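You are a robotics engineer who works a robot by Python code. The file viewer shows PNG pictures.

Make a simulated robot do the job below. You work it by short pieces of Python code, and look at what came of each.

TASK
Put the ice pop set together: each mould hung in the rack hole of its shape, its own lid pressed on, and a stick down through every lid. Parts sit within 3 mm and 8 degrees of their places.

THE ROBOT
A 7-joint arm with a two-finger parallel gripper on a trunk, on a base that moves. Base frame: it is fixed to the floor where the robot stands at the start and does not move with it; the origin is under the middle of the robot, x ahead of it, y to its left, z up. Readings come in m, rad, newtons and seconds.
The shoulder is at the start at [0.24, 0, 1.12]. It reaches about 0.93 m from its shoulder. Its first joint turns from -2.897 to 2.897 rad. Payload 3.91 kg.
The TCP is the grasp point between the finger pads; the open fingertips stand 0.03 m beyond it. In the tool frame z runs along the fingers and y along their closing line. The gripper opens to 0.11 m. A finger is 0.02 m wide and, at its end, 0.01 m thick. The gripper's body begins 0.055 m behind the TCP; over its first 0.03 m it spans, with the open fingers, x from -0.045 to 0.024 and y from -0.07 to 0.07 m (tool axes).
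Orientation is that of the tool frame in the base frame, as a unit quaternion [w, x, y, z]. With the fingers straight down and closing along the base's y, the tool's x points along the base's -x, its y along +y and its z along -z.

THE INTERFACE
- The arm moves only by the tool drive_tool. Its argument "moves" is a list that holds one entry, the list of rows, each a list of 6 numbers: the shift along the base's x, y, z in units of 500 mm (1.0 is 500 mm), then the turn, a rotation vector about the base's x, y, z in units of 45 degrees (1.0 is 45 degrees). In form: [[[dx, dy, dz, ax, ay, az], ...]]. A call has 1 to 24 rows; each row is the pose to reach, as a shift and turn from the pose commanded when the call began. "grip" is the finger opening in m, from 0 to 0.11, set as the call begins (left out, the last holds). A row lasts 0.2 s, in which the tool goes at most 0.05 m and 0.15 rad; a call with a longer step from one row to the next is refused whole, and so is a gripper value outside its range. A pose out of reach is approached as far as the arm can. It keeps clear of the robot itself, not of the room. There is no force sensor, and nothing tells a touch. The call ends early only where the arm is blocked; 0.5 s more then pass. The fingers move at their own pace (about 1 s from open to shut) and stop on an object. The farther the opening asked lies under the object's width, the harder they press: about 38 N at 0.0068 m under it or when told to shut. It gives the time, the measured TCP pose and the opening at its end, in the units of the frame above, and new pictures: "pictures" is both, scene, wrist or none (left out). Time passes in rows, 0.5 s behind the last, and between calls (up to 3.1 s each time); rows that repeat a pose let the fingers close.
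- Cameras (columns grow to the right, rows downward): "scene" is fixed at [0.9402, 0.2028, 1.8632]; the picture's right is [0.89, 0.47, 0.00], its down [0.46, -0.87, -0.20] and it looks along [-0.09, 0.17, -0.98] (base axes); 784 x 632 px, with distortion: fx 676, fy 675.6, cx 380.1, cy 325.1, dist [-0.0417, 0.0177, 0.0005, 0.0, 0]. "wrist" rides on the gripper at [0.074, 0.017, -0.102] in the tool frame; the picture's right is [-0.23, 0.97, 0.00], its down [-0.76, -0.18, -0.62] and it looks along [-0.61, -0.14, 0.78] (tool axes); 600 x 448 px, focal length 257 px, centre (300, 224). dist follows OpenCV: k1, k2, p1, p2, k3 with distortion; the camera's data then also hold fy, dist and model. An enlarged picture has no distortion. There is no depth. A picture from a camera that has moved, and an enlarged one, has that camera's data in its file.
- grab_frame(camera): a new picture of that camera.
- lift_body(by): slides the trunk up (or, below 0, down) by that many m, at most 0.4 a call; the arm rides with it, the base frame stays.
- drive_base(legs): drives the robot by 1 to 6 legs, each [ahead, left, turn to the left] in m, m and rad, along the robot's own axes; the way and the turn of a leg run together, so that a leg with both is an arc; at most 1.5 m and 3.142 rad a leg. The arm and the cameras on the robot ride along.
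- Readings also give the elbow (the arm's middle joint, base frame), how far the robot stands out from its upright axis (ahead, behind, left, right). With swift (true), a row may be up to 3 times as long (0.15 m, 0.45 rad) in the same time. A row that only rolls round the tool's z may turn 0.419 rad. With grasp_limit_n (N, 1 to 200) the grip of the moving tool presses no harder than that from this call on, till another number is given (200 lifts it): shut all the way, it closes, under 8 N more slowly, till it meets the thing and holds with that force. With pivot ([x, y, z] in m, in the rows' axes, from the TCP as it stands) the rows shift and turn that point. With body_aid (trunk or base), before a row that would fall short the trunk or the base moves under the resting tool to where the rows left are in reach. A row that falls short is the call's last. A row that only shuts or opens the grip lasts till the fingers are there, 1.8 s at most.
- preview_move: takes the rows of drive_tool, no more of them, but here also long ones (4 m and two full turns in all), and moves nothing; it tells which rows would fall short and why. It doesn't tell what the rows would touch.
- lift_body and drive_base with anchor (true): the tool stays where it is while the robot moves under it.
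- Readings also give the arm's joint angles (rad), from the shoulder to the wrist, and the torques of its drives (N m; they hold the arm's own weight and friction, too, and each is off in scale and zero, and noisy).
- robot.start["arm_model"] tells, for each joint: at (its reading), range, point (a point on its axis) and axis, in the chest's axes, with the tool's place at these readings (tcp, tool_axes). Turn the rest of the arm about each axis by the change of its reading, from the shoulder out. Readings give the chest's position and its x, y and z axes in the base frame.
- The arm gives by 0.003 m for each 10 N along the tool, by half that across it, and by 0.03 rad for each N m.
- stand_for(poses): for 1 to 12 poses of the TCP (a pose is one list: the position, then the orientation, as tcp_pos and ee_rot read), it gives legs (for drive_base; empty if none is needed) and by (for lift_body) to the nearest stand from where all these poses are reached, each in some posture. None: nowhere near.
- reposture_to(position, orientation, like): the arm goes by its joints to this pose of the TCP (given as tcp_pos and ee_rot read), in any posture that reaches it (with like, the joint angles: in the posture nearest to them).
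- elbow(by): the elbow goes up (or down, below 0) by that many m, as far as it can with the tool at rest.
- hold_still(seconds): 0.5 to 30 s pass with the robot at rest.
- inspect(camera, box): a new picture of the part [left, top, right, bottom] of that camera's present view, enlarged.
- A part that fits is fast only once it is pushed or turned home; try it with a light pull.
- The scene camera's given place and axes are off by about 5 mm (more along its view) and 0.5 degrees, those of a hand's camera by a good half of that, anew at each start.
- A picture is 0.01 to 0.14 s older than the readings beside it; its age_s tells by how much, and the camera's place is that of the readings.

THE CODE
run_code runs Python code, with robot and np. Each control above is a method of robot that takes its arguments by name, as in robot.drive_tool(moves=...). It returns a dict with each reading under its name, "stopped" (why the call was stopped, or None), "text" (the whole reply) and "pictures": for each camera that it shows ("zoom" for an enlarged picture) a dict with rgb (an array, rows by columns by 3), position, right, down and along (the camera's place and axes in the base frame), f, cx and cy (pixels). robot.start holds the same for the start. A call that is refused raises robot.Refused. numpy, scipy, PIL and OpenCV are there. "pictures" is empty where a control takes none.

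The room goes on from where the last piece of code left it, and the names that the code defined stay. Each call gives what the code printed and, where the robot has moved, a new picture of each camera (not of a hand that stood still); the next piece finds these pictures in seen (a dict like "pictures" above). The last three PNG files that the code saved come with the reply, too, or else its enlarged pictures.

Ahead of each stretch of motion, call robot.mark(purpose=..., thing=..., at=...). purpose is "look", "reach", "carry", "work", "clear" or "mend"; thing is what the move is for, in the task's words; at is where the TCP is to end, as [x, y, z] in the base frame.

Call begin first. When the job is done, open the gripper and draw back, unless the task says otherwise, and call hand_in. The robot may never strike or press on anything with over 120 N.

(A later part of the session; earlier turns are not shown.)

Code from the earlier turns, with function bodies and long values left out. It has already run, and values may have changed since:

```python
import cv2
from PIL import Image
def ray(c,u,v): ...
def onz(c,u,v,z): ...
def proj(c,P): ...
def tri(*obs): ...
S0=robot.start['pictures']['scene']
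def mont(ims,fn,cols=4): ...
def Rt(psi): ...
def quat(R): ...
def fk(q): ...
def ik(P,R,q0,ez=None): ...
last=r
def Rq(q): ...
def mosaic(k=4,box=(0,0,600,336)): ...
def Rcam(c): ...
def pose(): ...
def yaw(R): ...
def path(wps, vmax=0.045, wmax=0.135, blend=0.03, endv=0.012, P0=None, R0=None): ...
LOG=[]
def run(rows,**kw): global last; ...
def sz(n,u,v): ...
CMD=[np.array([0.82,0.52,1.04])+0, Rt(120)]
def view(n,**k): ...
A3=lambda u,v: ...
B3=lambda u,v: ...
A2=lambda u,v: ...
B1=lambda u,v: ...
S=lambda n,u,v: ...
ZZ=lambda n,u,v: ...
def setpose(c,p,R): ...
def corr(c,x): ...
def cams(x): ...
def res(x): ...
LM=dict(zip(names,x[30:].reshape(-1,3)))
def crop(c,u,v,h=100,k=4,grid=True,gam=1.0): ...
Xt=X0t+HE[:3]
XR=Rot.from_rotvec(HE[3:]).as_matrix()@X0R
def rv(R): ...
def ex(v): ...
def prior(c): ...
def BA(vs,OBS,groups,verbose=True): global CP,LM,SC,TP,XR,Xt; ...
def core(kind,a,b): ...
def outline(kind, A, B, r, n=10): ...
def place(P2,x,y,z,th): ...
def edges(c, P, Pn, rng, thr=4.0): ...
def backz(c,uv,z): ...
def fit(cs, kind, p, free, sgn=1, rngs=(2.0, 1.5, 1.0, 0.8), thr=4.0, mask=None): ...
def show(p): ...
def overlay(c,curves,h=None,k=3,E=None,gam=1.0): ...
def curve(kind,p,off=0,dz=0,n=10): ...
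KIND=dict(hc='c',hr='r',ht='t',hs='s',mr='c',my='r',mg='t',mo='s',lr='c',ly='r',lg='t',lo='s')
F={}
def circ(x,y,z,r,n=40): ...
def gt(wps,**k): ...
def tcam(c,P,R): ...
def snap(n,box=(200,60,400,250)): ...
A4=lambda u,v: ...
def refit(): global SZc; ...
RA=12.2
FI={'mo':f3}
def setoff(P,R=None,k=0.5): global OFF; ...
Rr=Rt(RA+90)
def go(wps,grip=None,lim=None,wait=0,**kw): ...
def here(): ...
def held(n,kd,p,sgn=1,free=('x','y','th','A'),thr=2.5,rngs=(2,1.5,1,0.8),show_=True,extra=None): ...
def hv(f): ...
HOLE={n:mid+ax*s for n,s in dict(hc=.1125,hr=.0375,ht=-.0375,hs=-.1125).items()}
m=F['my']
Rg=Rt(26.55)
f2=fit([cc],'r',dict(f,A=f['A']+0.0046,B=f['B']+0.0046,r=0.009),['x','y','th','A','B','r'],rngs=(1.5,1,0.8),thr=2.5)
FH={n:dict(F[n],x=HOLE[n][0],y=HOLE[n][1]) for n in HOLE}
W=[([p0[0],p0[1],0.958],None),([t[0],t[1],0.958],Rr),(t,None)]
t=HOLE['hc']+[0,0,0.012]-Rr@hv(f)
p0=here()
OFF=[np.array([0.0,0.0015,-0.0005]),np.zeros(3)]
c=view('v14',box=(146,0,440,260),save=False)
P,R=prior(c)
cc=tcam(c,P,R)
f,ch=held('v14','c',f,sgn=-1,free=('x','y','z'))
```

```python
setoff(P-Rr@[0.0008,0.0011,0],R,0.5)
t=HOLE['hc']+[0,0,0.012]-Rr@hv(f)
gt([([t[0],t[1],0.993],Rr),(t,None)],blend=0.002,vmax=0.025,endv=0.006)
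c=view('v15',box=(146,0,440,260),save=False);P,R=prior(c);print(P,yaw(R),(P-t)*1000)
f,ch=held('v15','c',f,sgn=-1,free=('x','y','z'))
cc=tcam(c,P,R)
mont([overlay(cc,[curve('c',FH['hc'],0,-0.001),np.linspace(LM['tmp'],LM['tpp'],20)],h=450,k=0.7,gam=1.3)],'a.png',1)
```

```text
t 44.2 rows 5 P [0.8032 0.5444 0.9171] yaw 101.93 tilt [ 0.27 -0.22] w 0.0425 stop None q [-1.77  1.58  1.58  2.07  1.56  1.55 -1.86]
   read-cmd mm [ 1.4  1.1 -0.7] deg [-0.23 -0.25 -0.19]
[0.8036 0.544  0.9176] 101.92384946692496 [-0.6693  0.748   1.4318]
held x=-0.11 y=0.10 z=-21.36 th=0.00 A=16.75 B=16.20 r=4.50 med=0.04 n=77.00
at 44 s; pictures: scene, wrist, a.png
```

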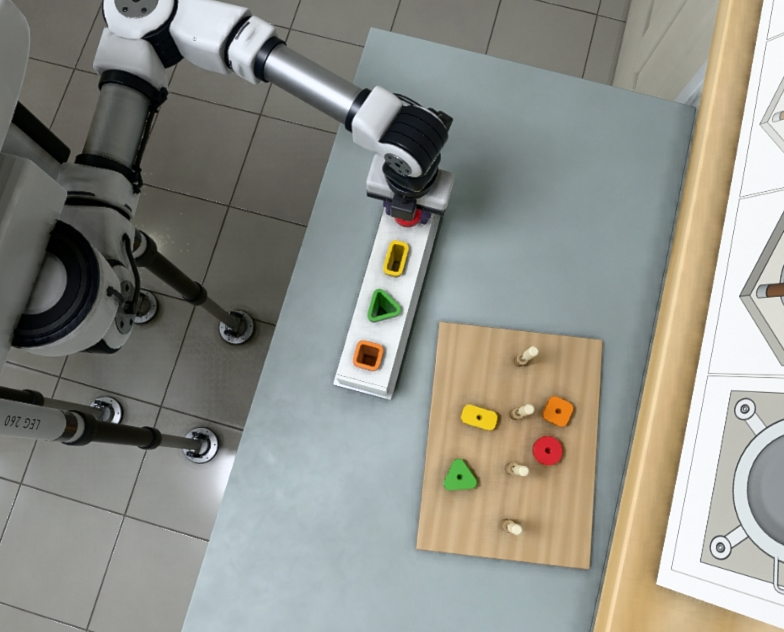

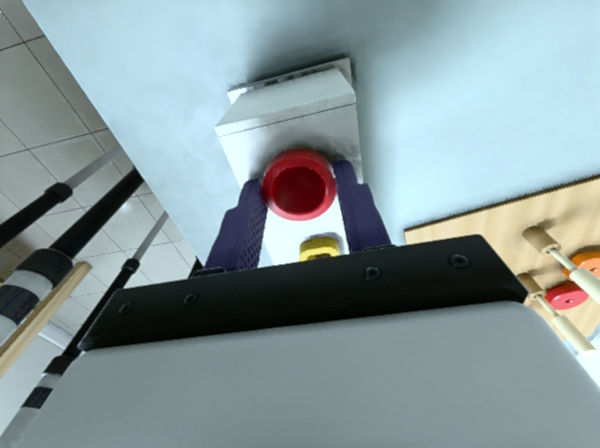

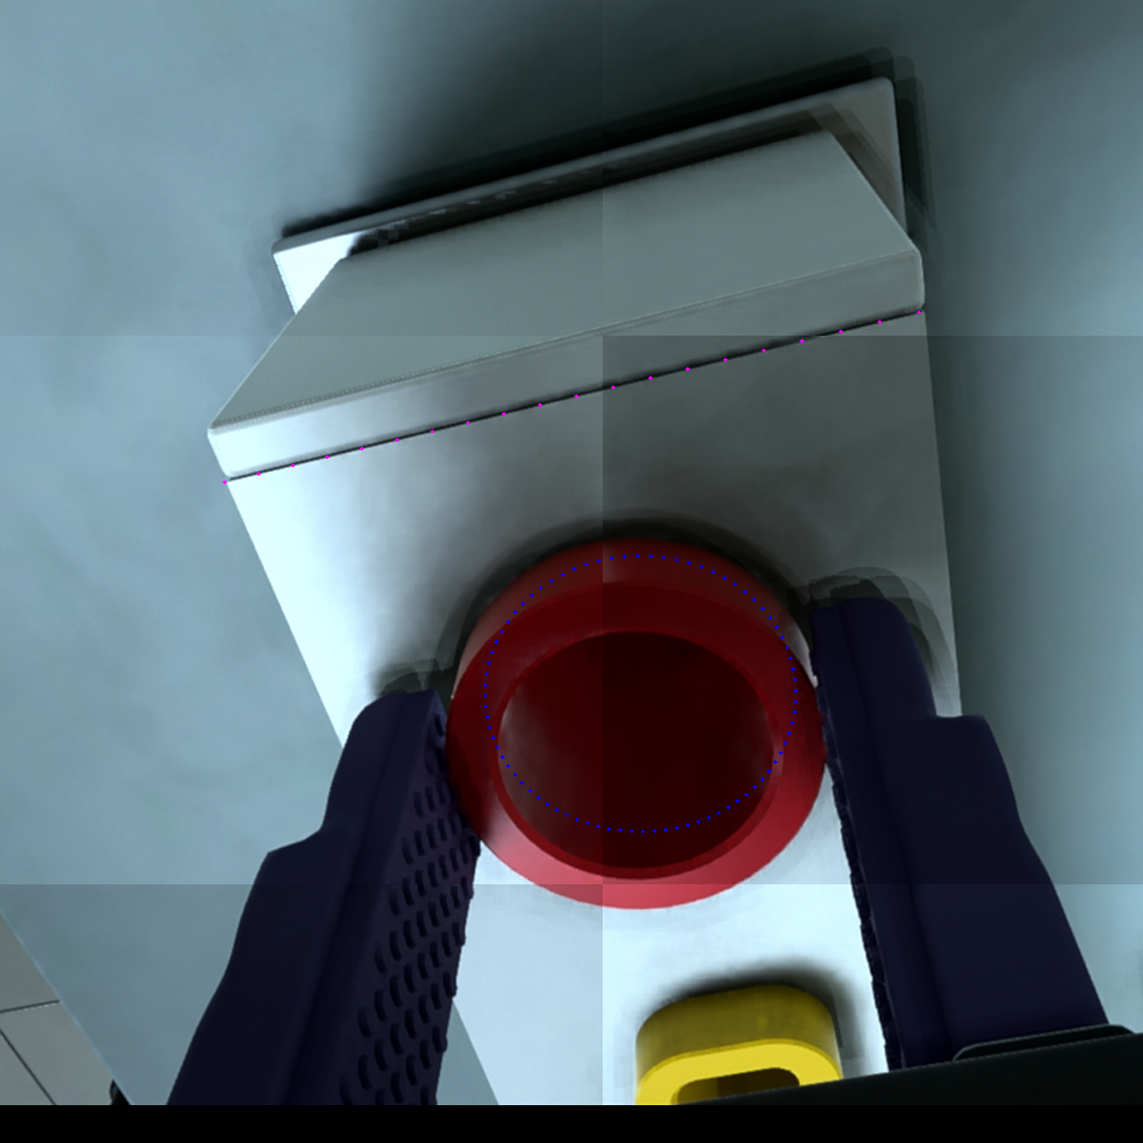

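```python
w=robot.inspect(camera='wrist',box=[40,150,560,448])['pictures']['zoom'];Image.fromarray((255*(w['rgb']/255.)**0.6).astype(np.uint8)).save('a.png')
ct=setpose(seen['wrist'],Xt,XR)
for uv in[(117,289),(478,235),(79,349),(528,296),(126,309),(460,262),(85,353),(527,304)]:
    o,d=ray(ct,*uv);print(uv,[((o+d*(z-o[2])/d[2])*1000).round(1) for z in(-0.055,-0.06,-0.07)],'x=.015',((o+d*(0.015-o[0])/d[0])*1000).round(1),'x=.024',((o+d*(0.024-o[0])/d[0])*1000).round(1))
s=robot.inspect(camera='scene',box=[345,130,475,250])['pictures']['zoom'];s=setpose(s,*SC)
def rect(x0,x1,y0,y1,z):
    Q=np.array([[x0,y0,z],[x1,y0,z],[x1,y1,z],[x0,y1,z],[x0,y0,z]]);Q=np.vstack([np.linspace(Q[i],Q[i+1],25) for i in range(4)]);return P+Q@R.T
Image.fromarray(overlay(s,[rect(-.045,.024,-.07,.07,-.055),rect(-.024,.024,-.06,.06,-.075),rect(-.015,.015,-.06,.06,-.055)],h=330,k=0.7,gam=0.6)).save('b.png')
```

```text
(117, 289) [array([ 22.9, -54.4, -55. ]), array([ 28.1, -47.3, -60. ]), array([ 38.4, -33.2, -70. ])] x=.015 [ 15.  -65.3 -47.3] x=.024 [ 24. -53. -56.]
(478, 235) [array([ 22.1,  54.3, -55. ]), array([ 27.4,  50.8, -60. ]), array([ 37.8,  43.9, -70. ])] x=.015 [ 15.   59.  -48.2] x=.024 [ 24.   53.  -56.8]
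(79, 349) [array([ -9.2, -97. , -55. ]), array([ -0.9, -85.8, -60. ]), array([ 15.6, -63.3, -70. ])] x=.015 [ 15.  -64.2 -69.6] x=.024 [ 24. -52. -75.]
(528, 296) [array([ -9.8,  75.4, -55. ]), array([ -1.5,  69.9, -60. ]), array([ 15.2,  58.9, -70. ])] x=.015 [ 15.   59.  -69.9] x=.024 [ 24.   53.1 -75.3]
(126, 309) [array([ 12.4, -58.8, -55. ]), array([ 18.6, -51.2, -60. ]), array([ 30.9, -36.2, -70. ])] x=.015 [ 15.  -55.6 -57.1] x=.024 [ 24.  -44.6 -64.4]
(460, 262) [array([ 12.2,  51.3, -55. ]), array([ 18.4,  48.1, -60. ]), array([ 30.8,  41.7, -70. ])] x=.015 [ 15.   49.8 -57.3] x=.024 [ 24.   45.2 -64.5]
(85, 353) [array([-12.9, -97.1, -55. ]), array([ -4.2, -85.9, -60. ]), array([ 13. , -63.4, -70. ])] x=.015 [ 15.  -60.9 -71.1] x=.024 [ 24.  -49.2 -76.3]
(527, 304) [array([-14.6,  76.5, -55. ]), array([ -5.8,  70.9, -60. ]), array([ 11.8,  59.6, -70. ])] x=.015 [ 15.   57.6 -71.8] x=.024 [ 24.   51.8 -76.9]
at 44 s; pictures: a.png, b.png
```

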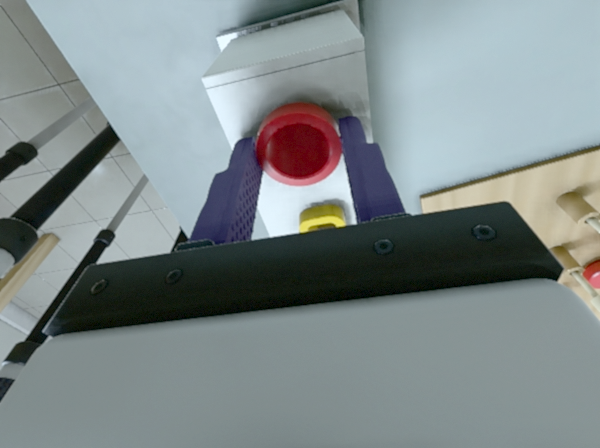

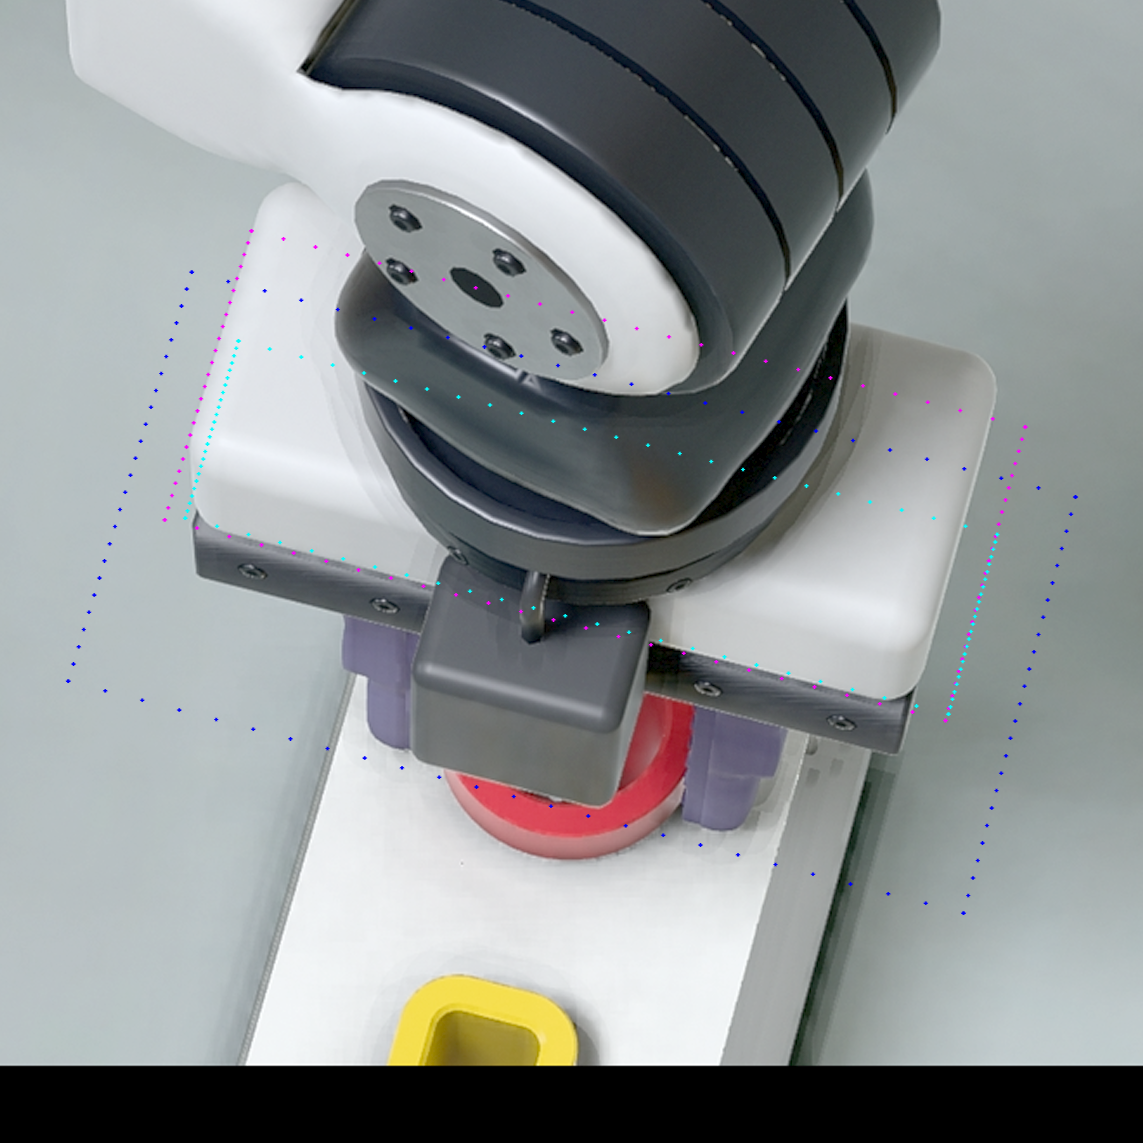

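```python
from matplotlib.path import Path as _P
def clear(t,psi):
    R=Rt(psi);out=[]
    for s in['s1','s2','s3','s4']:
        q=(R.T@(LM[s]-t))[:2]
        d=[np.linalg.norm(np.maximum(np.maximum(np.array(lo)-q,q-np.array(hi)),0)) for lo,hi in[((-.024,-.055),(.024,.055)),((-.045,-.017),(0,.017))]]
        out.append(round((min(d)-0.0075)*1000,1))
    return out
for n,ps in dict(lr=[95,100,102.2,105],lo=[1.1,91.1],ly=[10.6],lg=[91.5]).items():
    for p_ in ps: print(n,p_,clear(LM[n]+([0.0045,0,0] if n=='lg' else 0),p_))
robot.mark(purpose='clear',thing='red round mould',at=list(here()))
go([],grip=0.059,wait=1)
m=F['lr'];t=np.array([m['x'],m['y'],0.848]);Rg=Rt(101)
robot.mark(purpose='reach',thing='red round lid',at=list(t))
p0=here();OFF=[np.array([0.001,0.002,-0.0015]),np.zeros(3)]
gt([([p0[0],p0[1],0.958],None),([t[0],t[1],0.958],Rg),(t,None)],blend=0.015,endv=0.008)
c=view('v16',box=(146,0,440,260),save=False);P,R=prior(c);print(P,yaw(R),(P-t)*1000)
cc=tcam(c,P,R);f=fit([cc],'c',F['lr'],['x','y','A'],rngs=(2.5,1.5,1,0.8),thr=2.5);print(show(f))
f2=fit([cc],'c',dict(f,A=0.005),['x','y','A'],sgn=-1,rngs=(1.2,1,0.8),thr=2.5);print(show(f2))
print('in tool',R.T@(np.array([f[k] for k in 'xyz'])-P)*1000)
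mont([overlay(cc,[curve('c',f),curve('c',f2),curve('c',f,0.001,-0.010)],h=330)],'a.png',1)
```

```text
Traceback (most recent call last):
  File "code37", line 1, in <module>
    from matplotlib.path import Path as _P
ModuleNotFoundError: No module named 'matplotlib'
at 44 s; pictures: none, as the robot has not moved
```

```python
def clear(t,psi):
    R=Rt(psi);out=[]
    for s in['s1','s2','s3','s4']:
        q=(R.T@(LM[s]-t))[:2]
        d=[np.linalg.norm(np.maximum(np.maximum(np.array(lo)-q,q-np.array(hi)),0)) for lo,hi in[((-.024,-.055),(.024,.055)),((-.045,-.017),(0,.017))]]
        out.append(round(float(min(d)-0.0075)*1000,1))
    return out
for n,ps in dict(lr=[95,101,105],lo=[1.1,91.1],ly=[10.6],lg=[91.5]).items():
    for p_ in ps: print(n,p_,clear(LM[n]+([0.0045,0,0] if n=='lg' else 0),p_))
assert min(clear(LM['lr'],101))>8
robot.mark(purpose='clear',thing='red round mould',at=list(here()))
go([],grip=0.059,wait=1)
m=F['lr'];t=np.array([m['x'],m['y'],0.848]);Rg=Rt(101)
robot.mark(purpose='reach',thing='red round lid',at=list(t))
p0=here();OFF=[np.array([0.001,0.002,-0.0015]),np.zeros(3)]
gt([([p0[0],p0[1],0.958],None),([t[0],t[1],0.958],Rg),(t,None)],blend=0.015,endv=0.008)
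c=view('v16',box=(146,0,440,260),save=False);P,R=prior(c);print(P,yaw(R),(P-t)*1000)
cc=tcam(c,P,R);f=fit([cc],'c',F['lr'],['x','y','A'],rngs=(2.5,1.5,1,0.8),thr=2.5);print(show(f))
f2=fit([cc],'c',dict(f,A=0.005),['x','y','A'],sgn=-1,rngs=(1.2,1,0.8),thr=2.5);print(show(f2))
print('in tool',R.T@(np.array([f[k] for k in 'xyz'])-P)*1000)
mont([overlay(cc,[curve('c',f),curve('c',f2),curve('c',f,0.001,-0.010)],h=330)],'a.png',1)
```

```text
lr 95 [88.8, 5.9, 14.0, 71.5]
lr 101 [93.9, 10.8, 10.9, 70.3]
lr 105 [97.5, 14.5, 7.8, 69.9]
lo 1.1 [41.0, 7.5, 47.7, 123.5]
lo 91.1 [28.9, -2.2, 58.2, 133.5]
ly 10.6 [45.4, 23.6, 38.6, 94.5]
lg 91.5 [172.3, 93.7, 14.4, 25.3]
t 45.0 rows 1 P [0.8019 0.5466 0.9151] yaw 102.50 tilt [-0.07 -0.09] w 0.0584 stop None q [-1.77  1.59  1.58  2.07  1.56  1.56 -1.87]
   read-cmd mm [ 0.1  3.3 -2.7] deg [-0.1   0.09  0.38]
t 48.4 rows 15 P [1.1527 0.327  0.849 ] yaw 100.87 tilt [ 0.18 -0.15] w 0.0584 stop None q [-0.65  1.51  1.68  1.3   1.6   1.45 -2.2 ]
   read-cmd mm [ 1.2  1.9 -0.5] deg [-0.15 -0.18 -0.13]
[1.1528 0.3277 0.8494] 100.89209350826073 [0.2623 0.5232 1.4031]
x=1153.13 y=327.05 z=824.76 th=0.00 A=20.83 B=21.00 r=8.00 med=0.05 n=76.00
x=1153.14 y=327.02 z=824.76 th=0.00 A=4.97 B=21.00 r=8.00 med=0.06 n=78.00
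in tool [-0.6011  0.1959 24.6503]
at 48 s; pictures: scene, wrist, a.png
```

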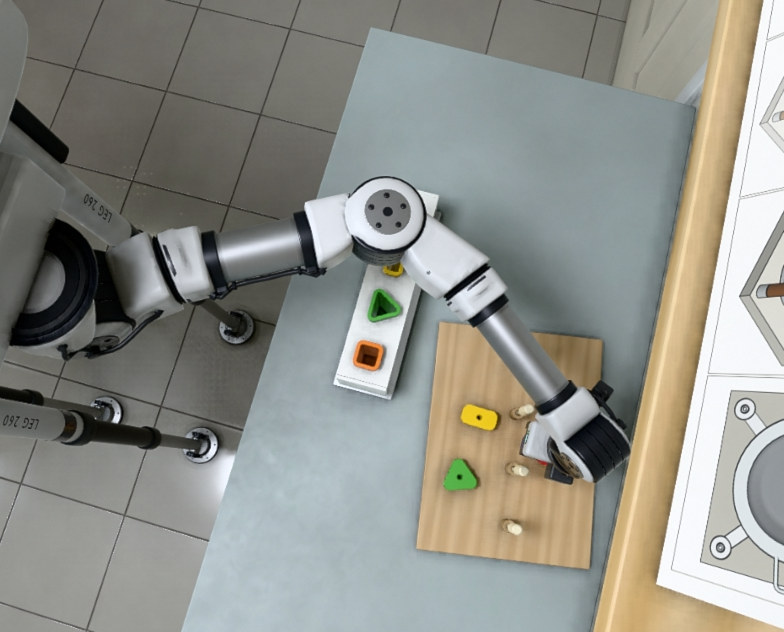

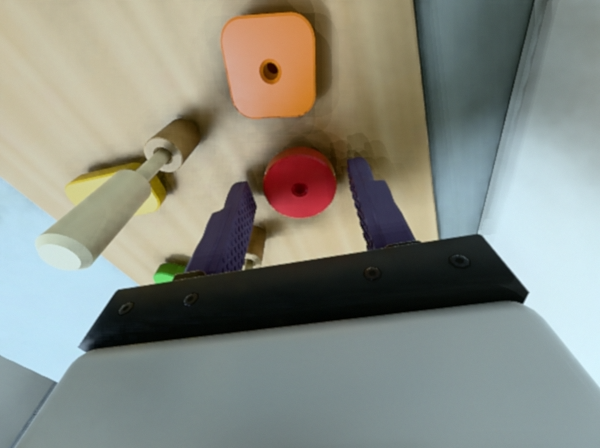

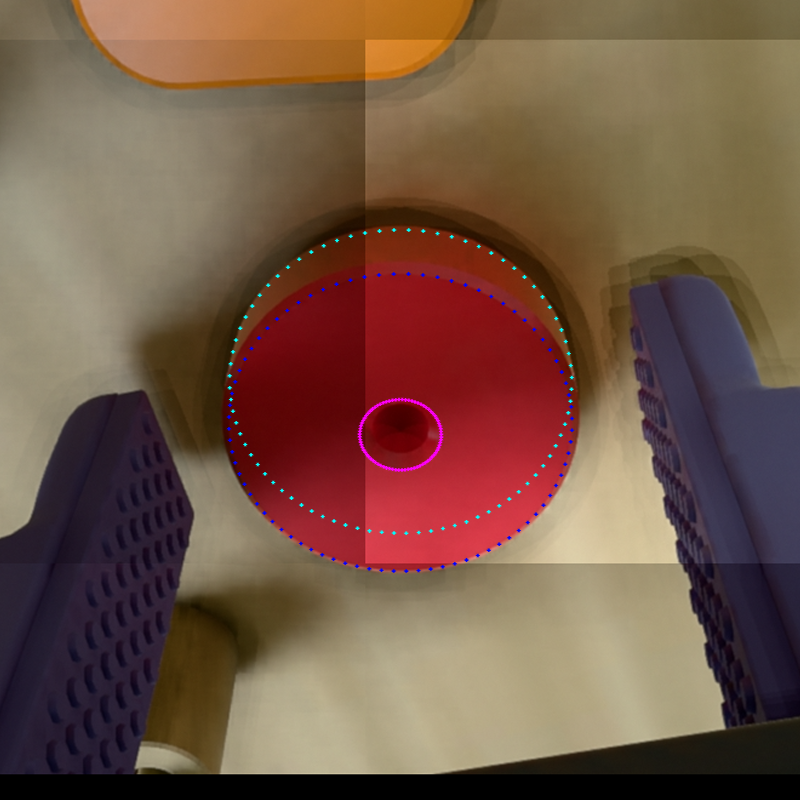

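```python
setoff(P,R)
gt([([f['x'],f['y'],P[2]-0.0025],Rg)],grip=0.0,lim=40)
c=view('g5',box=(146,60,440,260),save=False)
f,ch=held('g5','c',dict(F['lr'],x=0,y=0,z=-0.022,th=0),free=('x','y','z'))
FI['mo'].update(A=0.01475,r=0.00475);FI['mg'].update(A=0.01325,r=0.00425)
HM=dict(mr='hc',my='hr',mg='ht',mo='hs');TH=dict(mr=0,my=102.26,mg=12.26,mo=12.26);MP={}
def sceneat(P,h=55):
    u,v=proj(setpose(S0,*SC),P)[0]
    return setpose(robot.inspect(camera='scene',box=[int(u-h),int(v-h*.8),int(u+h),int(v+h*.8)])['pictures']['zoom'],*SC)
def mould_scene(n):
    p=HOLE[HM[n]]+[0,0,0.012];s=sceneat(p);kd=KIND[n]
    q=fit([s],kd,dict(FI[n],x=p[0],y=p[1],z=p[2],th=TH[n]),['x','y']+([] if kd=='c' else['th']),sgn=-1,rngs=(2,1.5,1,0.8),thr=2.5)
    print(n,show(q),'off',(np.array([q['x'],q['y']])-p[:2])*1000);MP[n]=q
    return overlay(s,[curve(kd,q),curve(kd,q,0.005)])
mont([overlay(ch,[curve('c',f)],h=330),mould_scene('mo'),mould_scene('mg')],'a.png',3)
```

```text
t 49.5 rows 1 P [1.153  0.3267 0.8459] yaw 100.87 tilt [ 0.18 -0.15] w 0.0421 stop None q [-0.64  1.5   1.68  1.3   1.6   1.45 -2.2 ]
   read-cmd mm [ 1.1  2.2 -1.1] deg [-0.23 -0.24 -0.18]
held x=0.19 y=0.15 z=-21.72 th=0.00 A=20.76 B=21.00 r=8.00 med=0.08 n=76.00
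mo x=851.11 y=322.68 z=894.70 th=12.26 A=14.75 B=20.80 r=4.75 med=0.03 n=80.00 off [-0.8616 -0.5696]
mg x=836.39 y=396.24 z=894.70 th=12.57 A=13.25 B=13.00 r=4.25 med=0.03 n=60.00 off [ 0.3413 -0.2963]
at 50 s; pictures: scene, wrist
```

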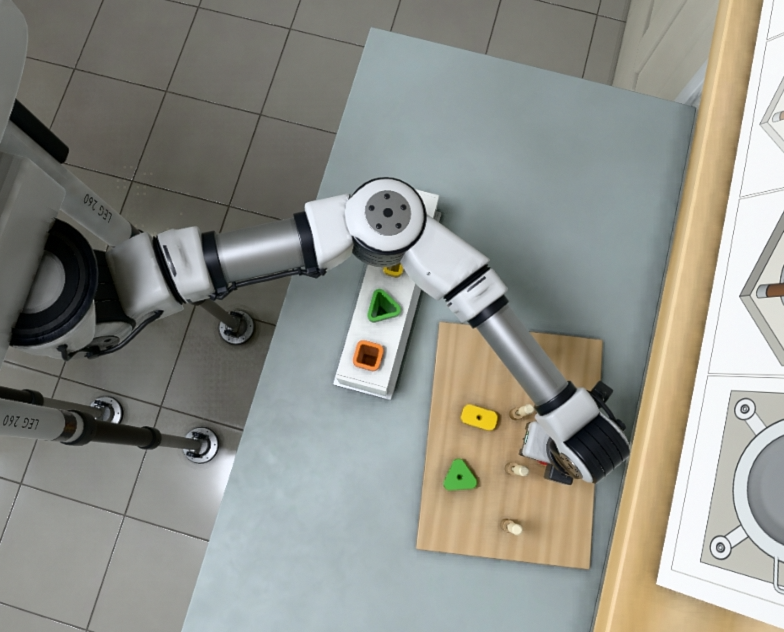

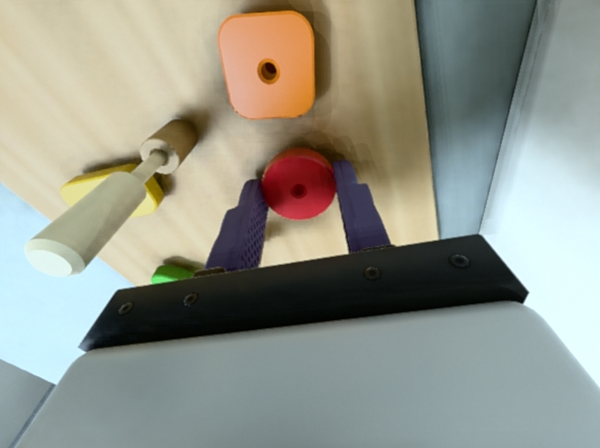

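```python
HL=hv(f);t=HOLE['hc']+[0,0,0.012+0.0105]-Rr@HL
robot.mark(purpose='carry',thing='red round lid',at=list(t))
p0=here();OFF=[np.array([0.0015,0.0015,-0.001]),np.zeros(3)]
gt([([p0[0],p0[1],0.925],None),([1.115,0.319,0.963],None),([1.04,0.335,0.966],None),([t[0],t[1],0.972],Rr),([t[0],t[1],0.947],None)],blend=0.015,endv=0.008)
c=view('v17',box=(146,0,440,260),save=False);P,R=prior(c);print(P,yaw(R),(P-t)*1000)
cc=tcam(c,P,R)
f,ch=held('v17','c',f,free=('x','y','z'))
p=HOLE['hc']+[0,0,0.012];q=dict(FI['mr'],x=p[0],y=p[1],z=p[2])
mont([overlay(cc,[curve('c',q),curve('c',q,0.0046),curve('c',q,0.005,-0.012),np.linspace(LM['tmp'],LM['tpp'],20)],h=330,k=0.7,gam=1)],'a.png',1)
```

```text
t 53.0 rows 15 P [0.8039 0.5419 0.9466] yaw 101.93 tilt [0.06 0.25] w 0.0421 stop None q [-1.76  1.61  1.51  2.08  1.51  1.61 -1.87]
   read-cmd mm [ 1.   0.4 -1.4] deg [ 0.25 -0.05 -0.27]
[0.8038 0.5416 0.9466] 101.94140657437727 [-0.5982 -1.3512 19.7179]
held x=0.24 y=0.13 z=-21.54 th=0.00 A=20.76 B=21.00 r=8.00 med=0.05 n=77.00
at 53 s; pictures: scene, wrist, a.png
```

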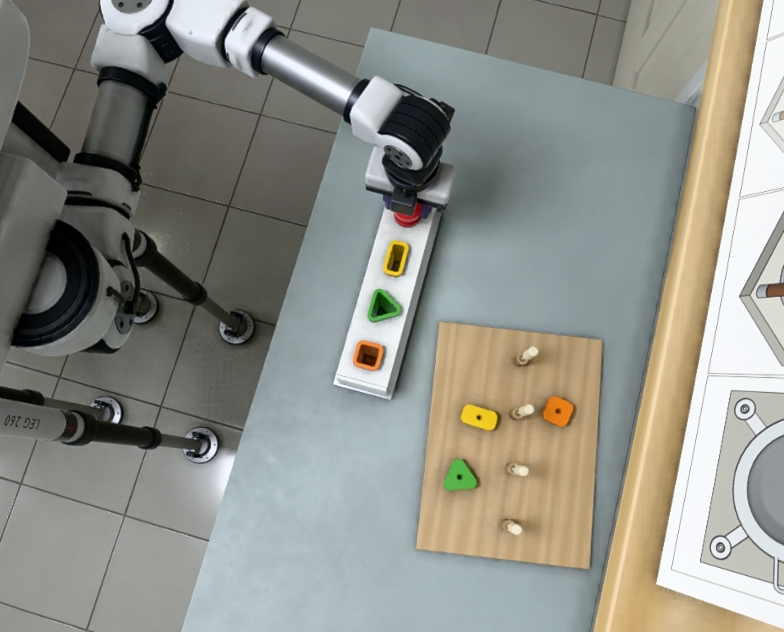

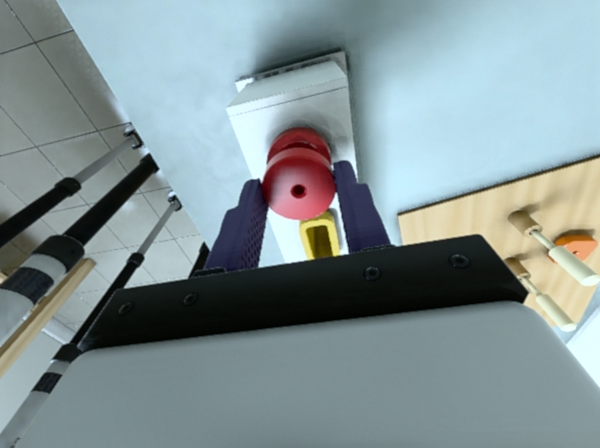

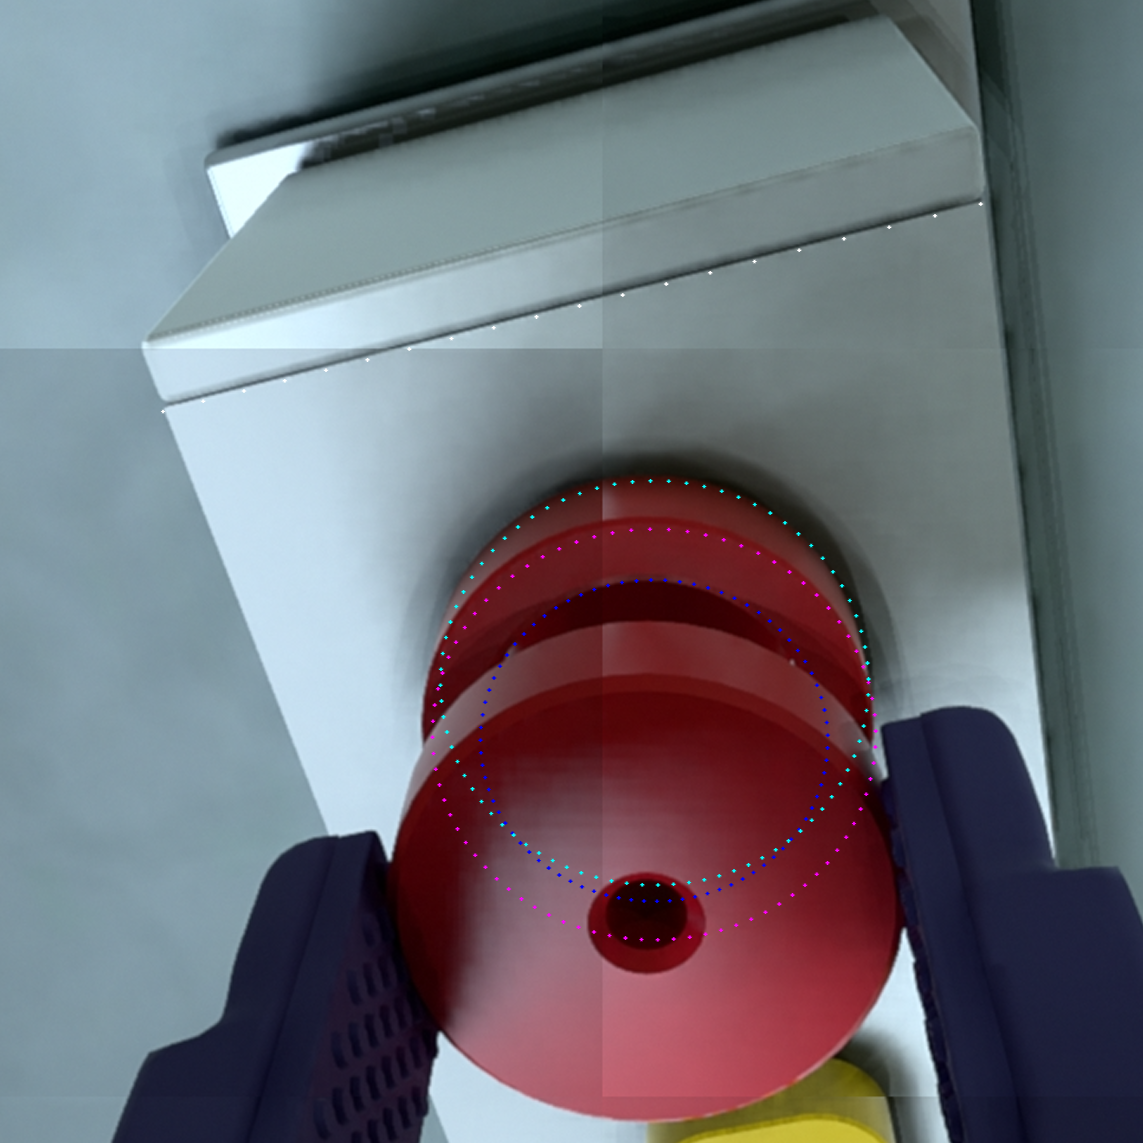

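```python
def rim(cc,n,q,R,lim=0.25,rngs=(1.8,1.2,0.8)):
    # outer edge of the mould's top face, on the half that faces the camera
    kd=KIND[n];p=dict(q,A=q['A']+0.0046,B=q['B']+0.0046,r=q['r']+0.0046)
    def mask(P2,N2): return place(N2,0,0,0,p['th'])@R[:,0]>lim
    g=fit([cc],kd,p,['x','y'],rngs=rngs,thr=2.5,mask=mask);print('rim',show(g),'tool shift',R.T@np.array([g['x']-q['x'],g['y']-q['y'],0])*1000)
    return g
g=rim(cc,'mr',q,R)
assert abs(g['x']-q['x'])<0.0015 and abs(g['y']-q['y'])<0.0015
setoff(P,R,0.5)
t=np.array([g['x'],g['y'],0.8947+0.0105])-Rr@hv(f);print(t)
robot.mark(purpose='work',thing='red round lid',at=list(t))
gt([([t[0],t[1],0.942],Rr),(t-[0,0,0.008],None)],blend=0.002,vmax=0.006,endv=0.003)
print(last['joint torques'],LOG[-2]['joint torques'])
c=view('v18',box=(146,0,440,260),save=False);P,R=prior(c);print(P,yaw(R),(P-t)*1000)
cc=tcam(c,P,R)
f,ch=held('v18','c',f,free=('x','y','z'));print('lid top',P+R@hv(f))
mont([overlay(cc,[curve('c',g),curve('c',g,0.0004,-0.012),np.linspace(LM['tmp'],LM['tpp'],20)],h=380,k=0.7,gam=0.8)],'a.png',1)
```

```text
rim x=803.20 y=543.69 z=894.70 th=0.00 A=21.35 B=20.80 r=9.10 med=0.12 n=29.00 tool shift [ 0.7612 -0.8502  0.0008]
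[0.8034 0.5435 0.9267]
t 54.3 rows 6 P [0.803  0.5448 0.9271] yaw 102.34 tilt [ 0.27 -0.22] w 0.0421 stop None q [-1.77  1.58  1.55  2.07  1.54  1.58 -1.86]
   read-cmd mm [0.5 1.5 7. ] deg [-0.09 -0.31  0.01]
[-2.56, 10.36, 0.35, -0.52, 0.56, 0.26, -0.08] [-2.25, 13.77, -6.32, -0.09, -0.19, -0.11, 0.01]
[0.8028 0.5446 0.9269] 102.33185314956822 [-0.6246  1.0746  0.2028]
held x=0.38 y=-0.03 z=-21.04 th=0.00 A=20.76 B=21.00 r=8.00 med=0.10 n=76.00
lid top [0.8028 0.5449 0.9059]
at 54 s; pictures: scene, wrist, a.png
```

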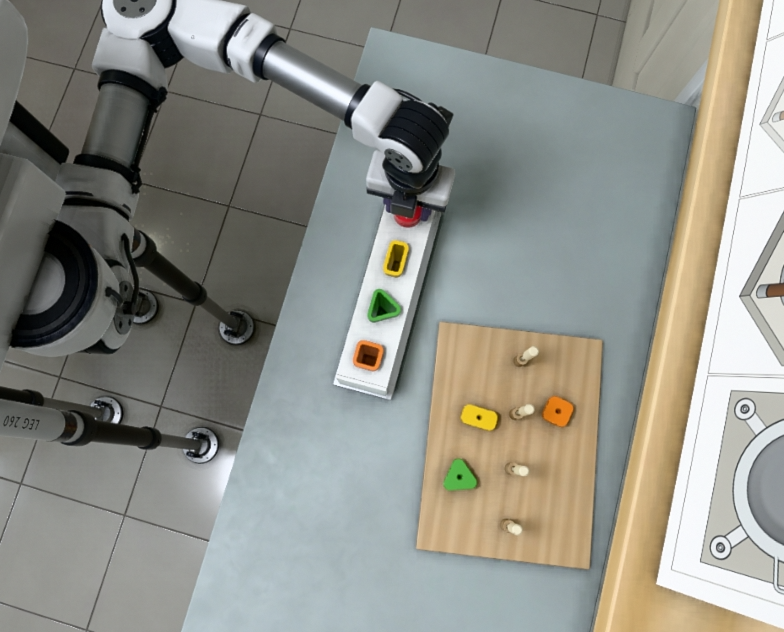

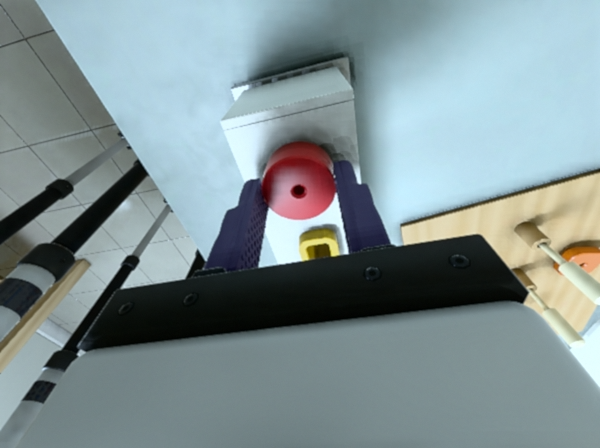

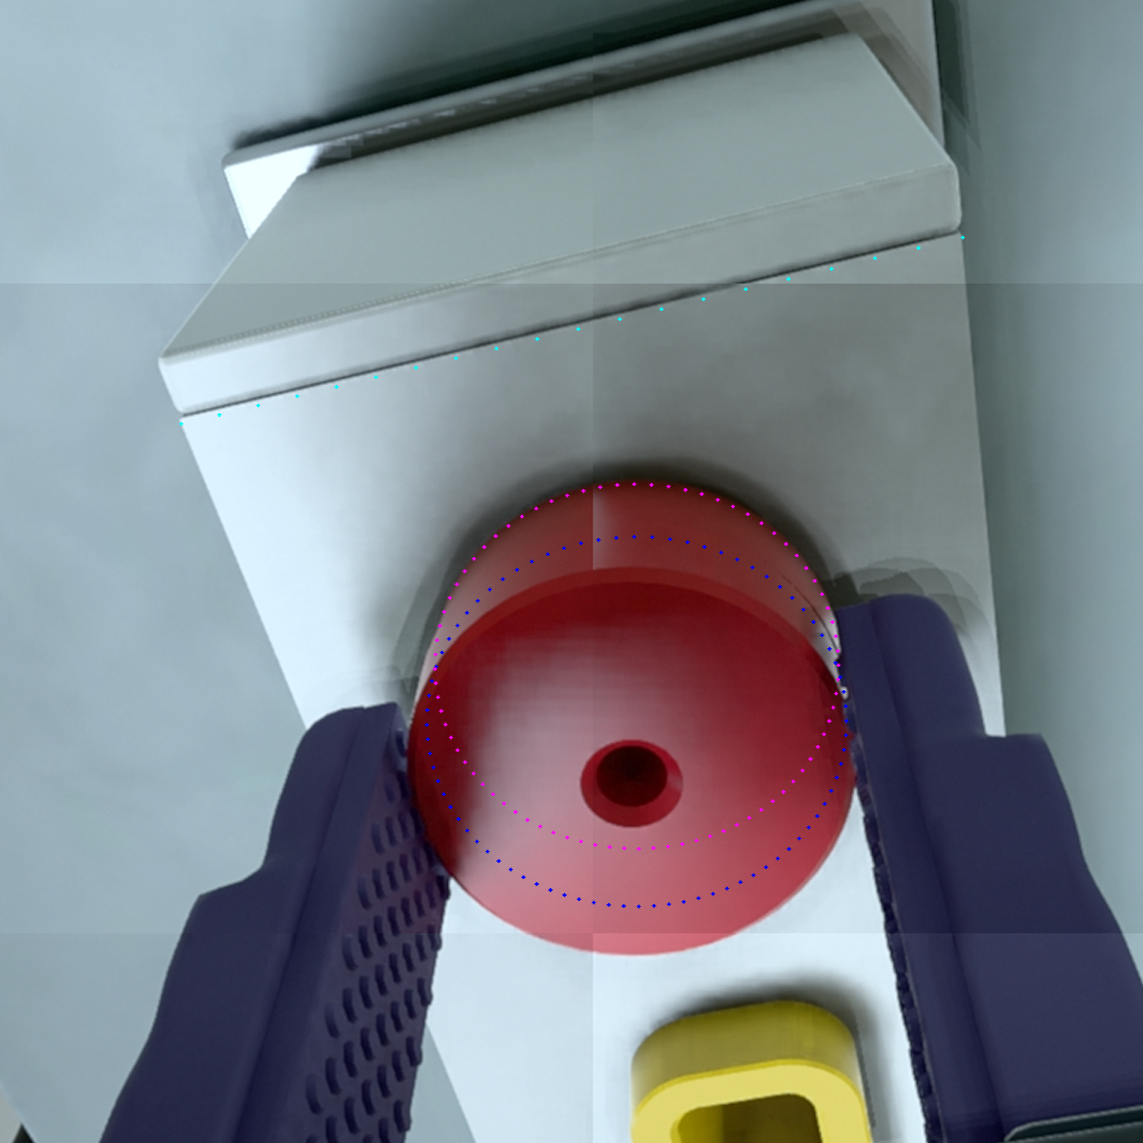

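```python
def force(l,l0):
    q=np.array(l['joint angles']);ca=np.array(l['chest axes']).T;J=np.zeros((3,7));p0,_,_=fk(q)
    for i in range(7):
        d=np.zeros(7);d[i]=1e-5;J[:,i]=ca@(fk(q+d)[0]-p0)/1e-5
    return np.linalg.lstsq(J.T,np.array(l['joint torques'])-np.array(l0['joint torques']),rcond=None)[0]
print(force(LOG[-1],LOG[-2]))
z=robot.inspect(camera='wrist',box=[250,130,350,205])['pictures']['zoom']
Image.fromarray(cv2.resize((255*(z['rgb']/255.)**0.7).astype(np.uint8),None,fx=2,fy=2,interpolation=cv2.INTER_CUBIC)).save('a.png')
s=sceneat(HOLE['hc']+[0,0,0.02],35);Image.fromarray(s['rgb']).save('b.png')
```

```text
[ -0.2201   1.8885 -18.0526]
at 54 s; pictures: a.png, b.png
```

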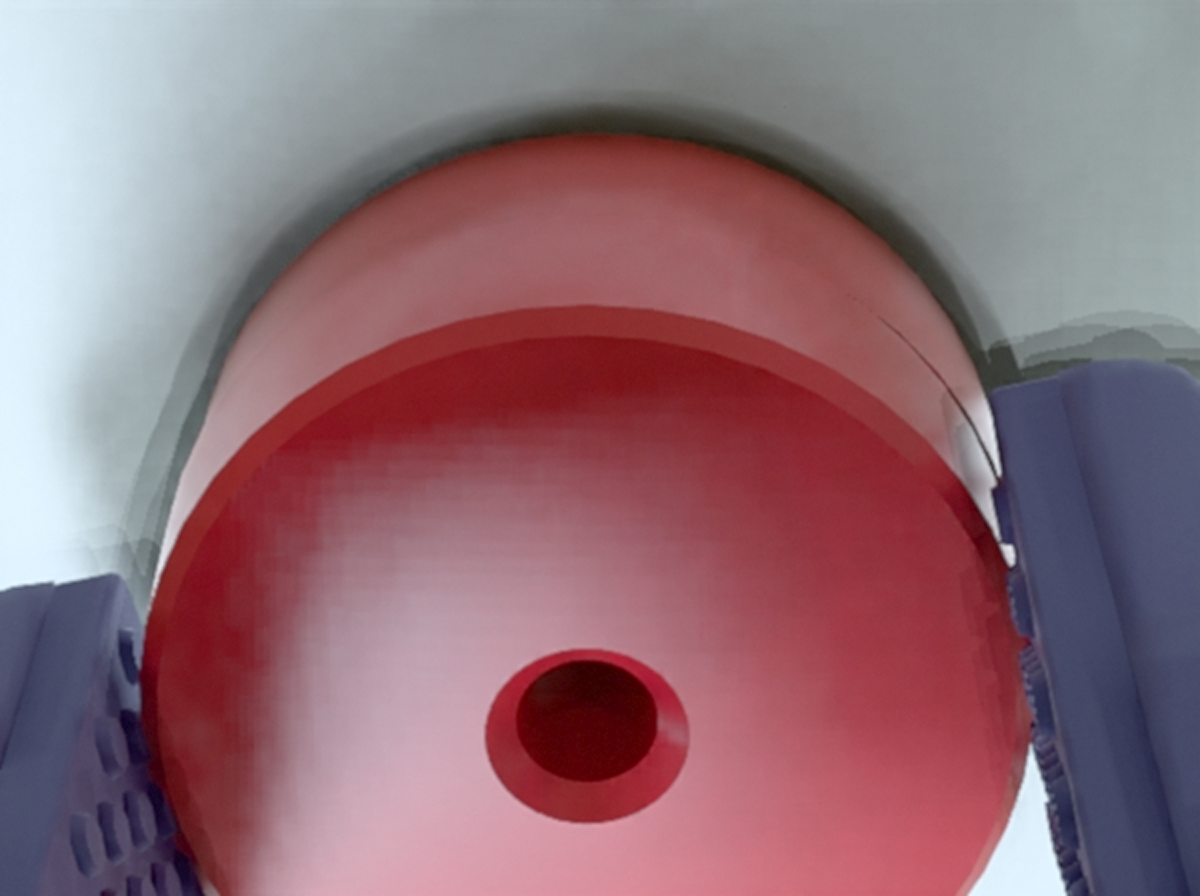

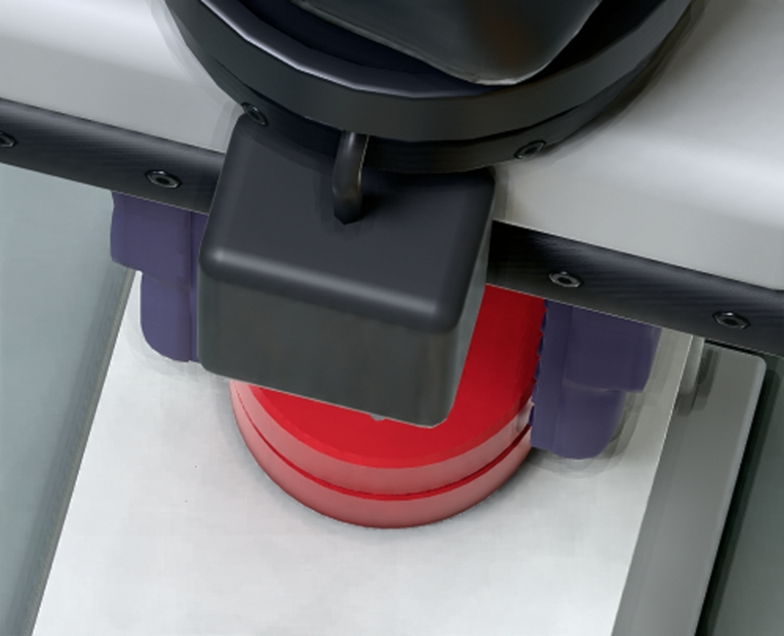

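```python
robot.mark(purpose='work',thing='red round lid',at=list(t+[0,0,0.004]))
go([(CMD[0]+[0,0,0.0125],None)],vmax=0.008,endv=0.005)
print(force(LOG[-1],LOG[-3]))
c=view('v19',box=(146,0,440,260),save=False);P,R=prior(c);print(P,yaw(R),(P-t)*1000)
z=robot.inspect(camera='wrist',box=[250,130,350,205])['pictures']['zoom']
Image.fromarray(cv2.resize((255*(z['rgb']/255.)**0.7).astype(np.uint8),None,fx=2,fy=2,interpolation=cv2.INTER_CUBIC)).save('a.png')
s=sceneat(HOLE['hc']+[0,0,0.02],35);Image.fromarray(s['rgb']).save('b.png')
```

```text
t 55.3 rows 2 P [0.8036 0.5448 0.9317] yaw 102.34 tilt [ 0.07 -0.64] w 0.0421 stop None q [-1.76  1.57  1.54  2.06  1.54  1.6  -1.86]
   read-cmd mm [ 1.1  1.5 -0.9] deg [-0.52 -0.12  0.01]
[-1.4975  2.2966  2.5229]
[0.8043 0.5445 0.9323] 102.37837725889531 [0.9578 1.0543 5.5959]
at 55 s; pictures: scene, wrist, a.png, b.png
```

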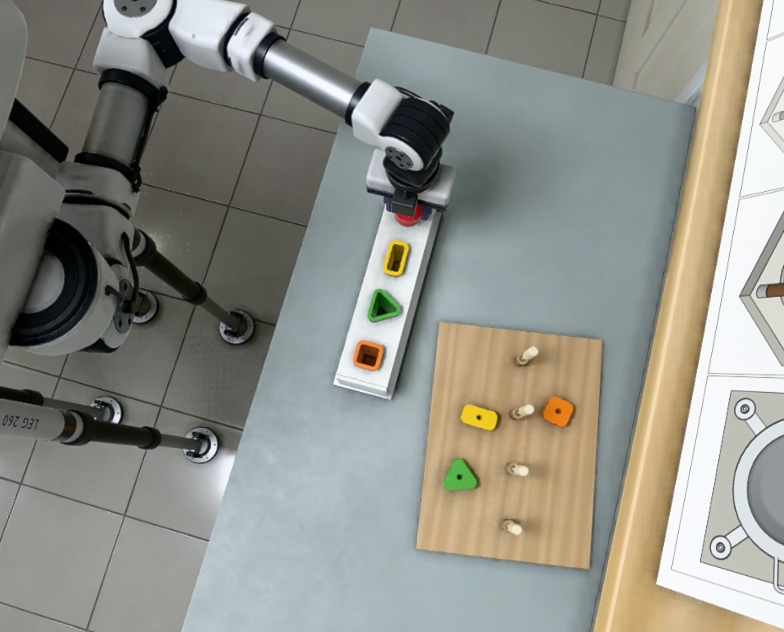

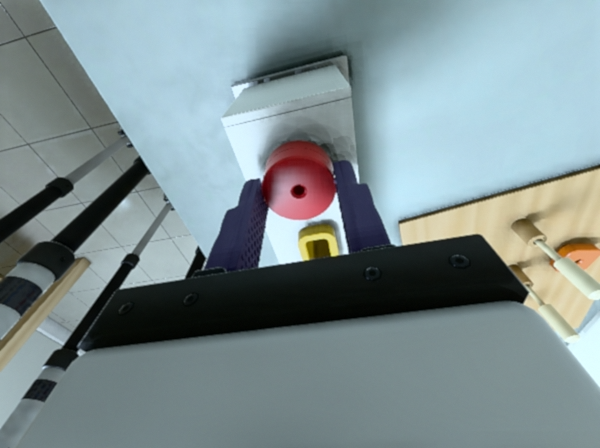

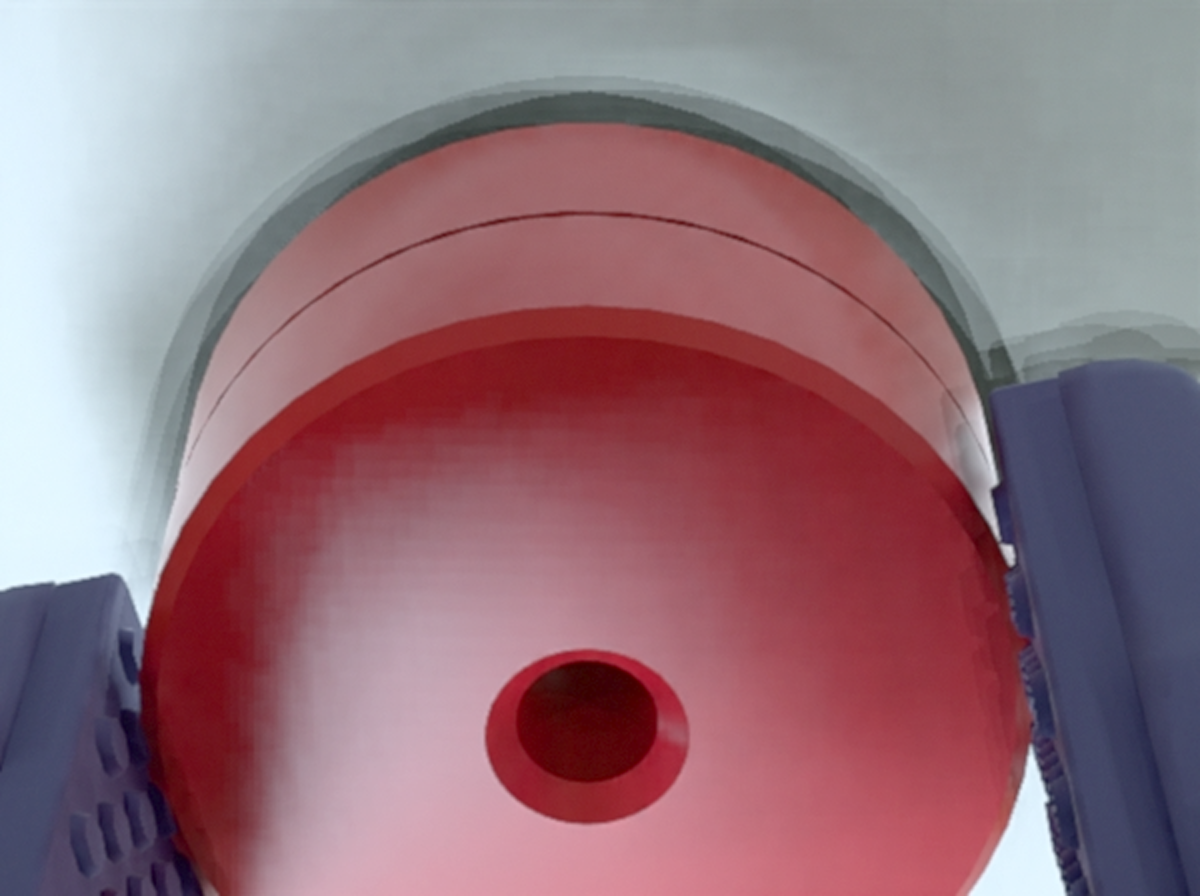

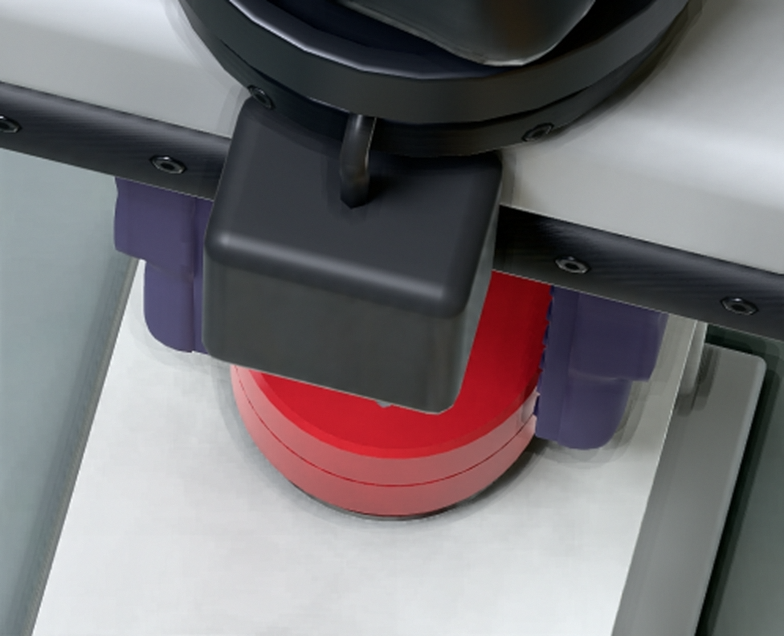

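```python
go([(CMD[0]-[0,0,0.005],None)],vmax=0.008,endv=0.006)
robot.mark(purpose='clear',thing='red round lid',at=list(here()))
go([],grip=0.061,wait=1)
m=F['lg'];Rg=Rt(m['th']-120+90);t=np.array([m['x'],m['y'],0.8472])+Rg@[0,0.0045,0]
robot.mark(purpose='reach',thing='green triangular lid',at=list(t))
p0=here();OFF=[np.array([0.0012,0.002,-0.0005]),np.zeros(3)]
gt([([p0[0],p0[1],0.965],None),([0.93,0.39,0.965],None),([t[0]-0.003,t[1],0.935],Rg),(t,None)],blend=0.018,endv=0.008)
c=view('v20',box=(146,0,440,260),save=False);P,R=prior(c);print(P,yaw(R),(P-t)*1000)
cc=tcam(c,P,R);f=fit([cc],'t',dict(F['lg'],th=m['th']-120),['x','y','th','A'],rngs=(2.5,1.5,1,0.8),thr=2.5);print(show(f))
f2=fit([cc],'c',dict(f,A=0.005),['x','y','A'],sgn=-1,rngs=(1.2,1,0.8),thr=2.5);print(show(f2))
print('in tool',R.T@(np.array([f[k] for k in 'xyz'])-P)*1000)
mont([overlay(cc,[curve('t',f),curve('c',f2),curve('t',f,0.0012,-0.011)],h=330)],'a.png',1)
```

```text
t 55.7 rows 1 P [0.8043 0.5449 0.9283] yaw 102.25 tilt [-0.04 -0.41] w 0.0421 stop None q [-1.76  1.57  1.55  2.06  1.55  1.59 -1.87]
   read-cmd mm [1.8 1.6 0.7] deg [-0.29 -0.01 -0.08]
t 56.5 rows 1 P [0.8015 0.5459 0.9264] yaw 102.25 tilt [-0.04 -0.41] w 0.0614 stop None q [-1.76  1.57  1.55  2.06  1.56  1.59 -1.86]
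   read-cmd mm [-1.   2.6 -1.2] deg [-0.29 -0.01 -0.08]
t 59.7 rows 14 P [1.0554 0.2324 0.8463] yaw 91.62 tilt [ 0.   -0.32] w 0.0614 stop None q [-0.74  1.52  1.71  1.78  1.64  1.44 -2.42]
   read-cmd mm [ 1.2  3.1 -1.4] deg [-0.32 -0.    0.08]
[1.055  0.2314 0.8463] 91.61563112990946 [-0.3911  0.1885 -0.8971]
x=1051.48 y=230.80 z=824.76 th=1.26 A=17.27 B=18.00 r=8.35 med=0.07 n=56.00
x=1051.40 y=230.90 z=824.76 th=1.26 A=4.90 B=18.00 r=8.35 med=0.05 n=72.00
in tool [-0.4275 -3.5641 21.5493]
at 60 s; pictures: scene, wrist, a.png
```

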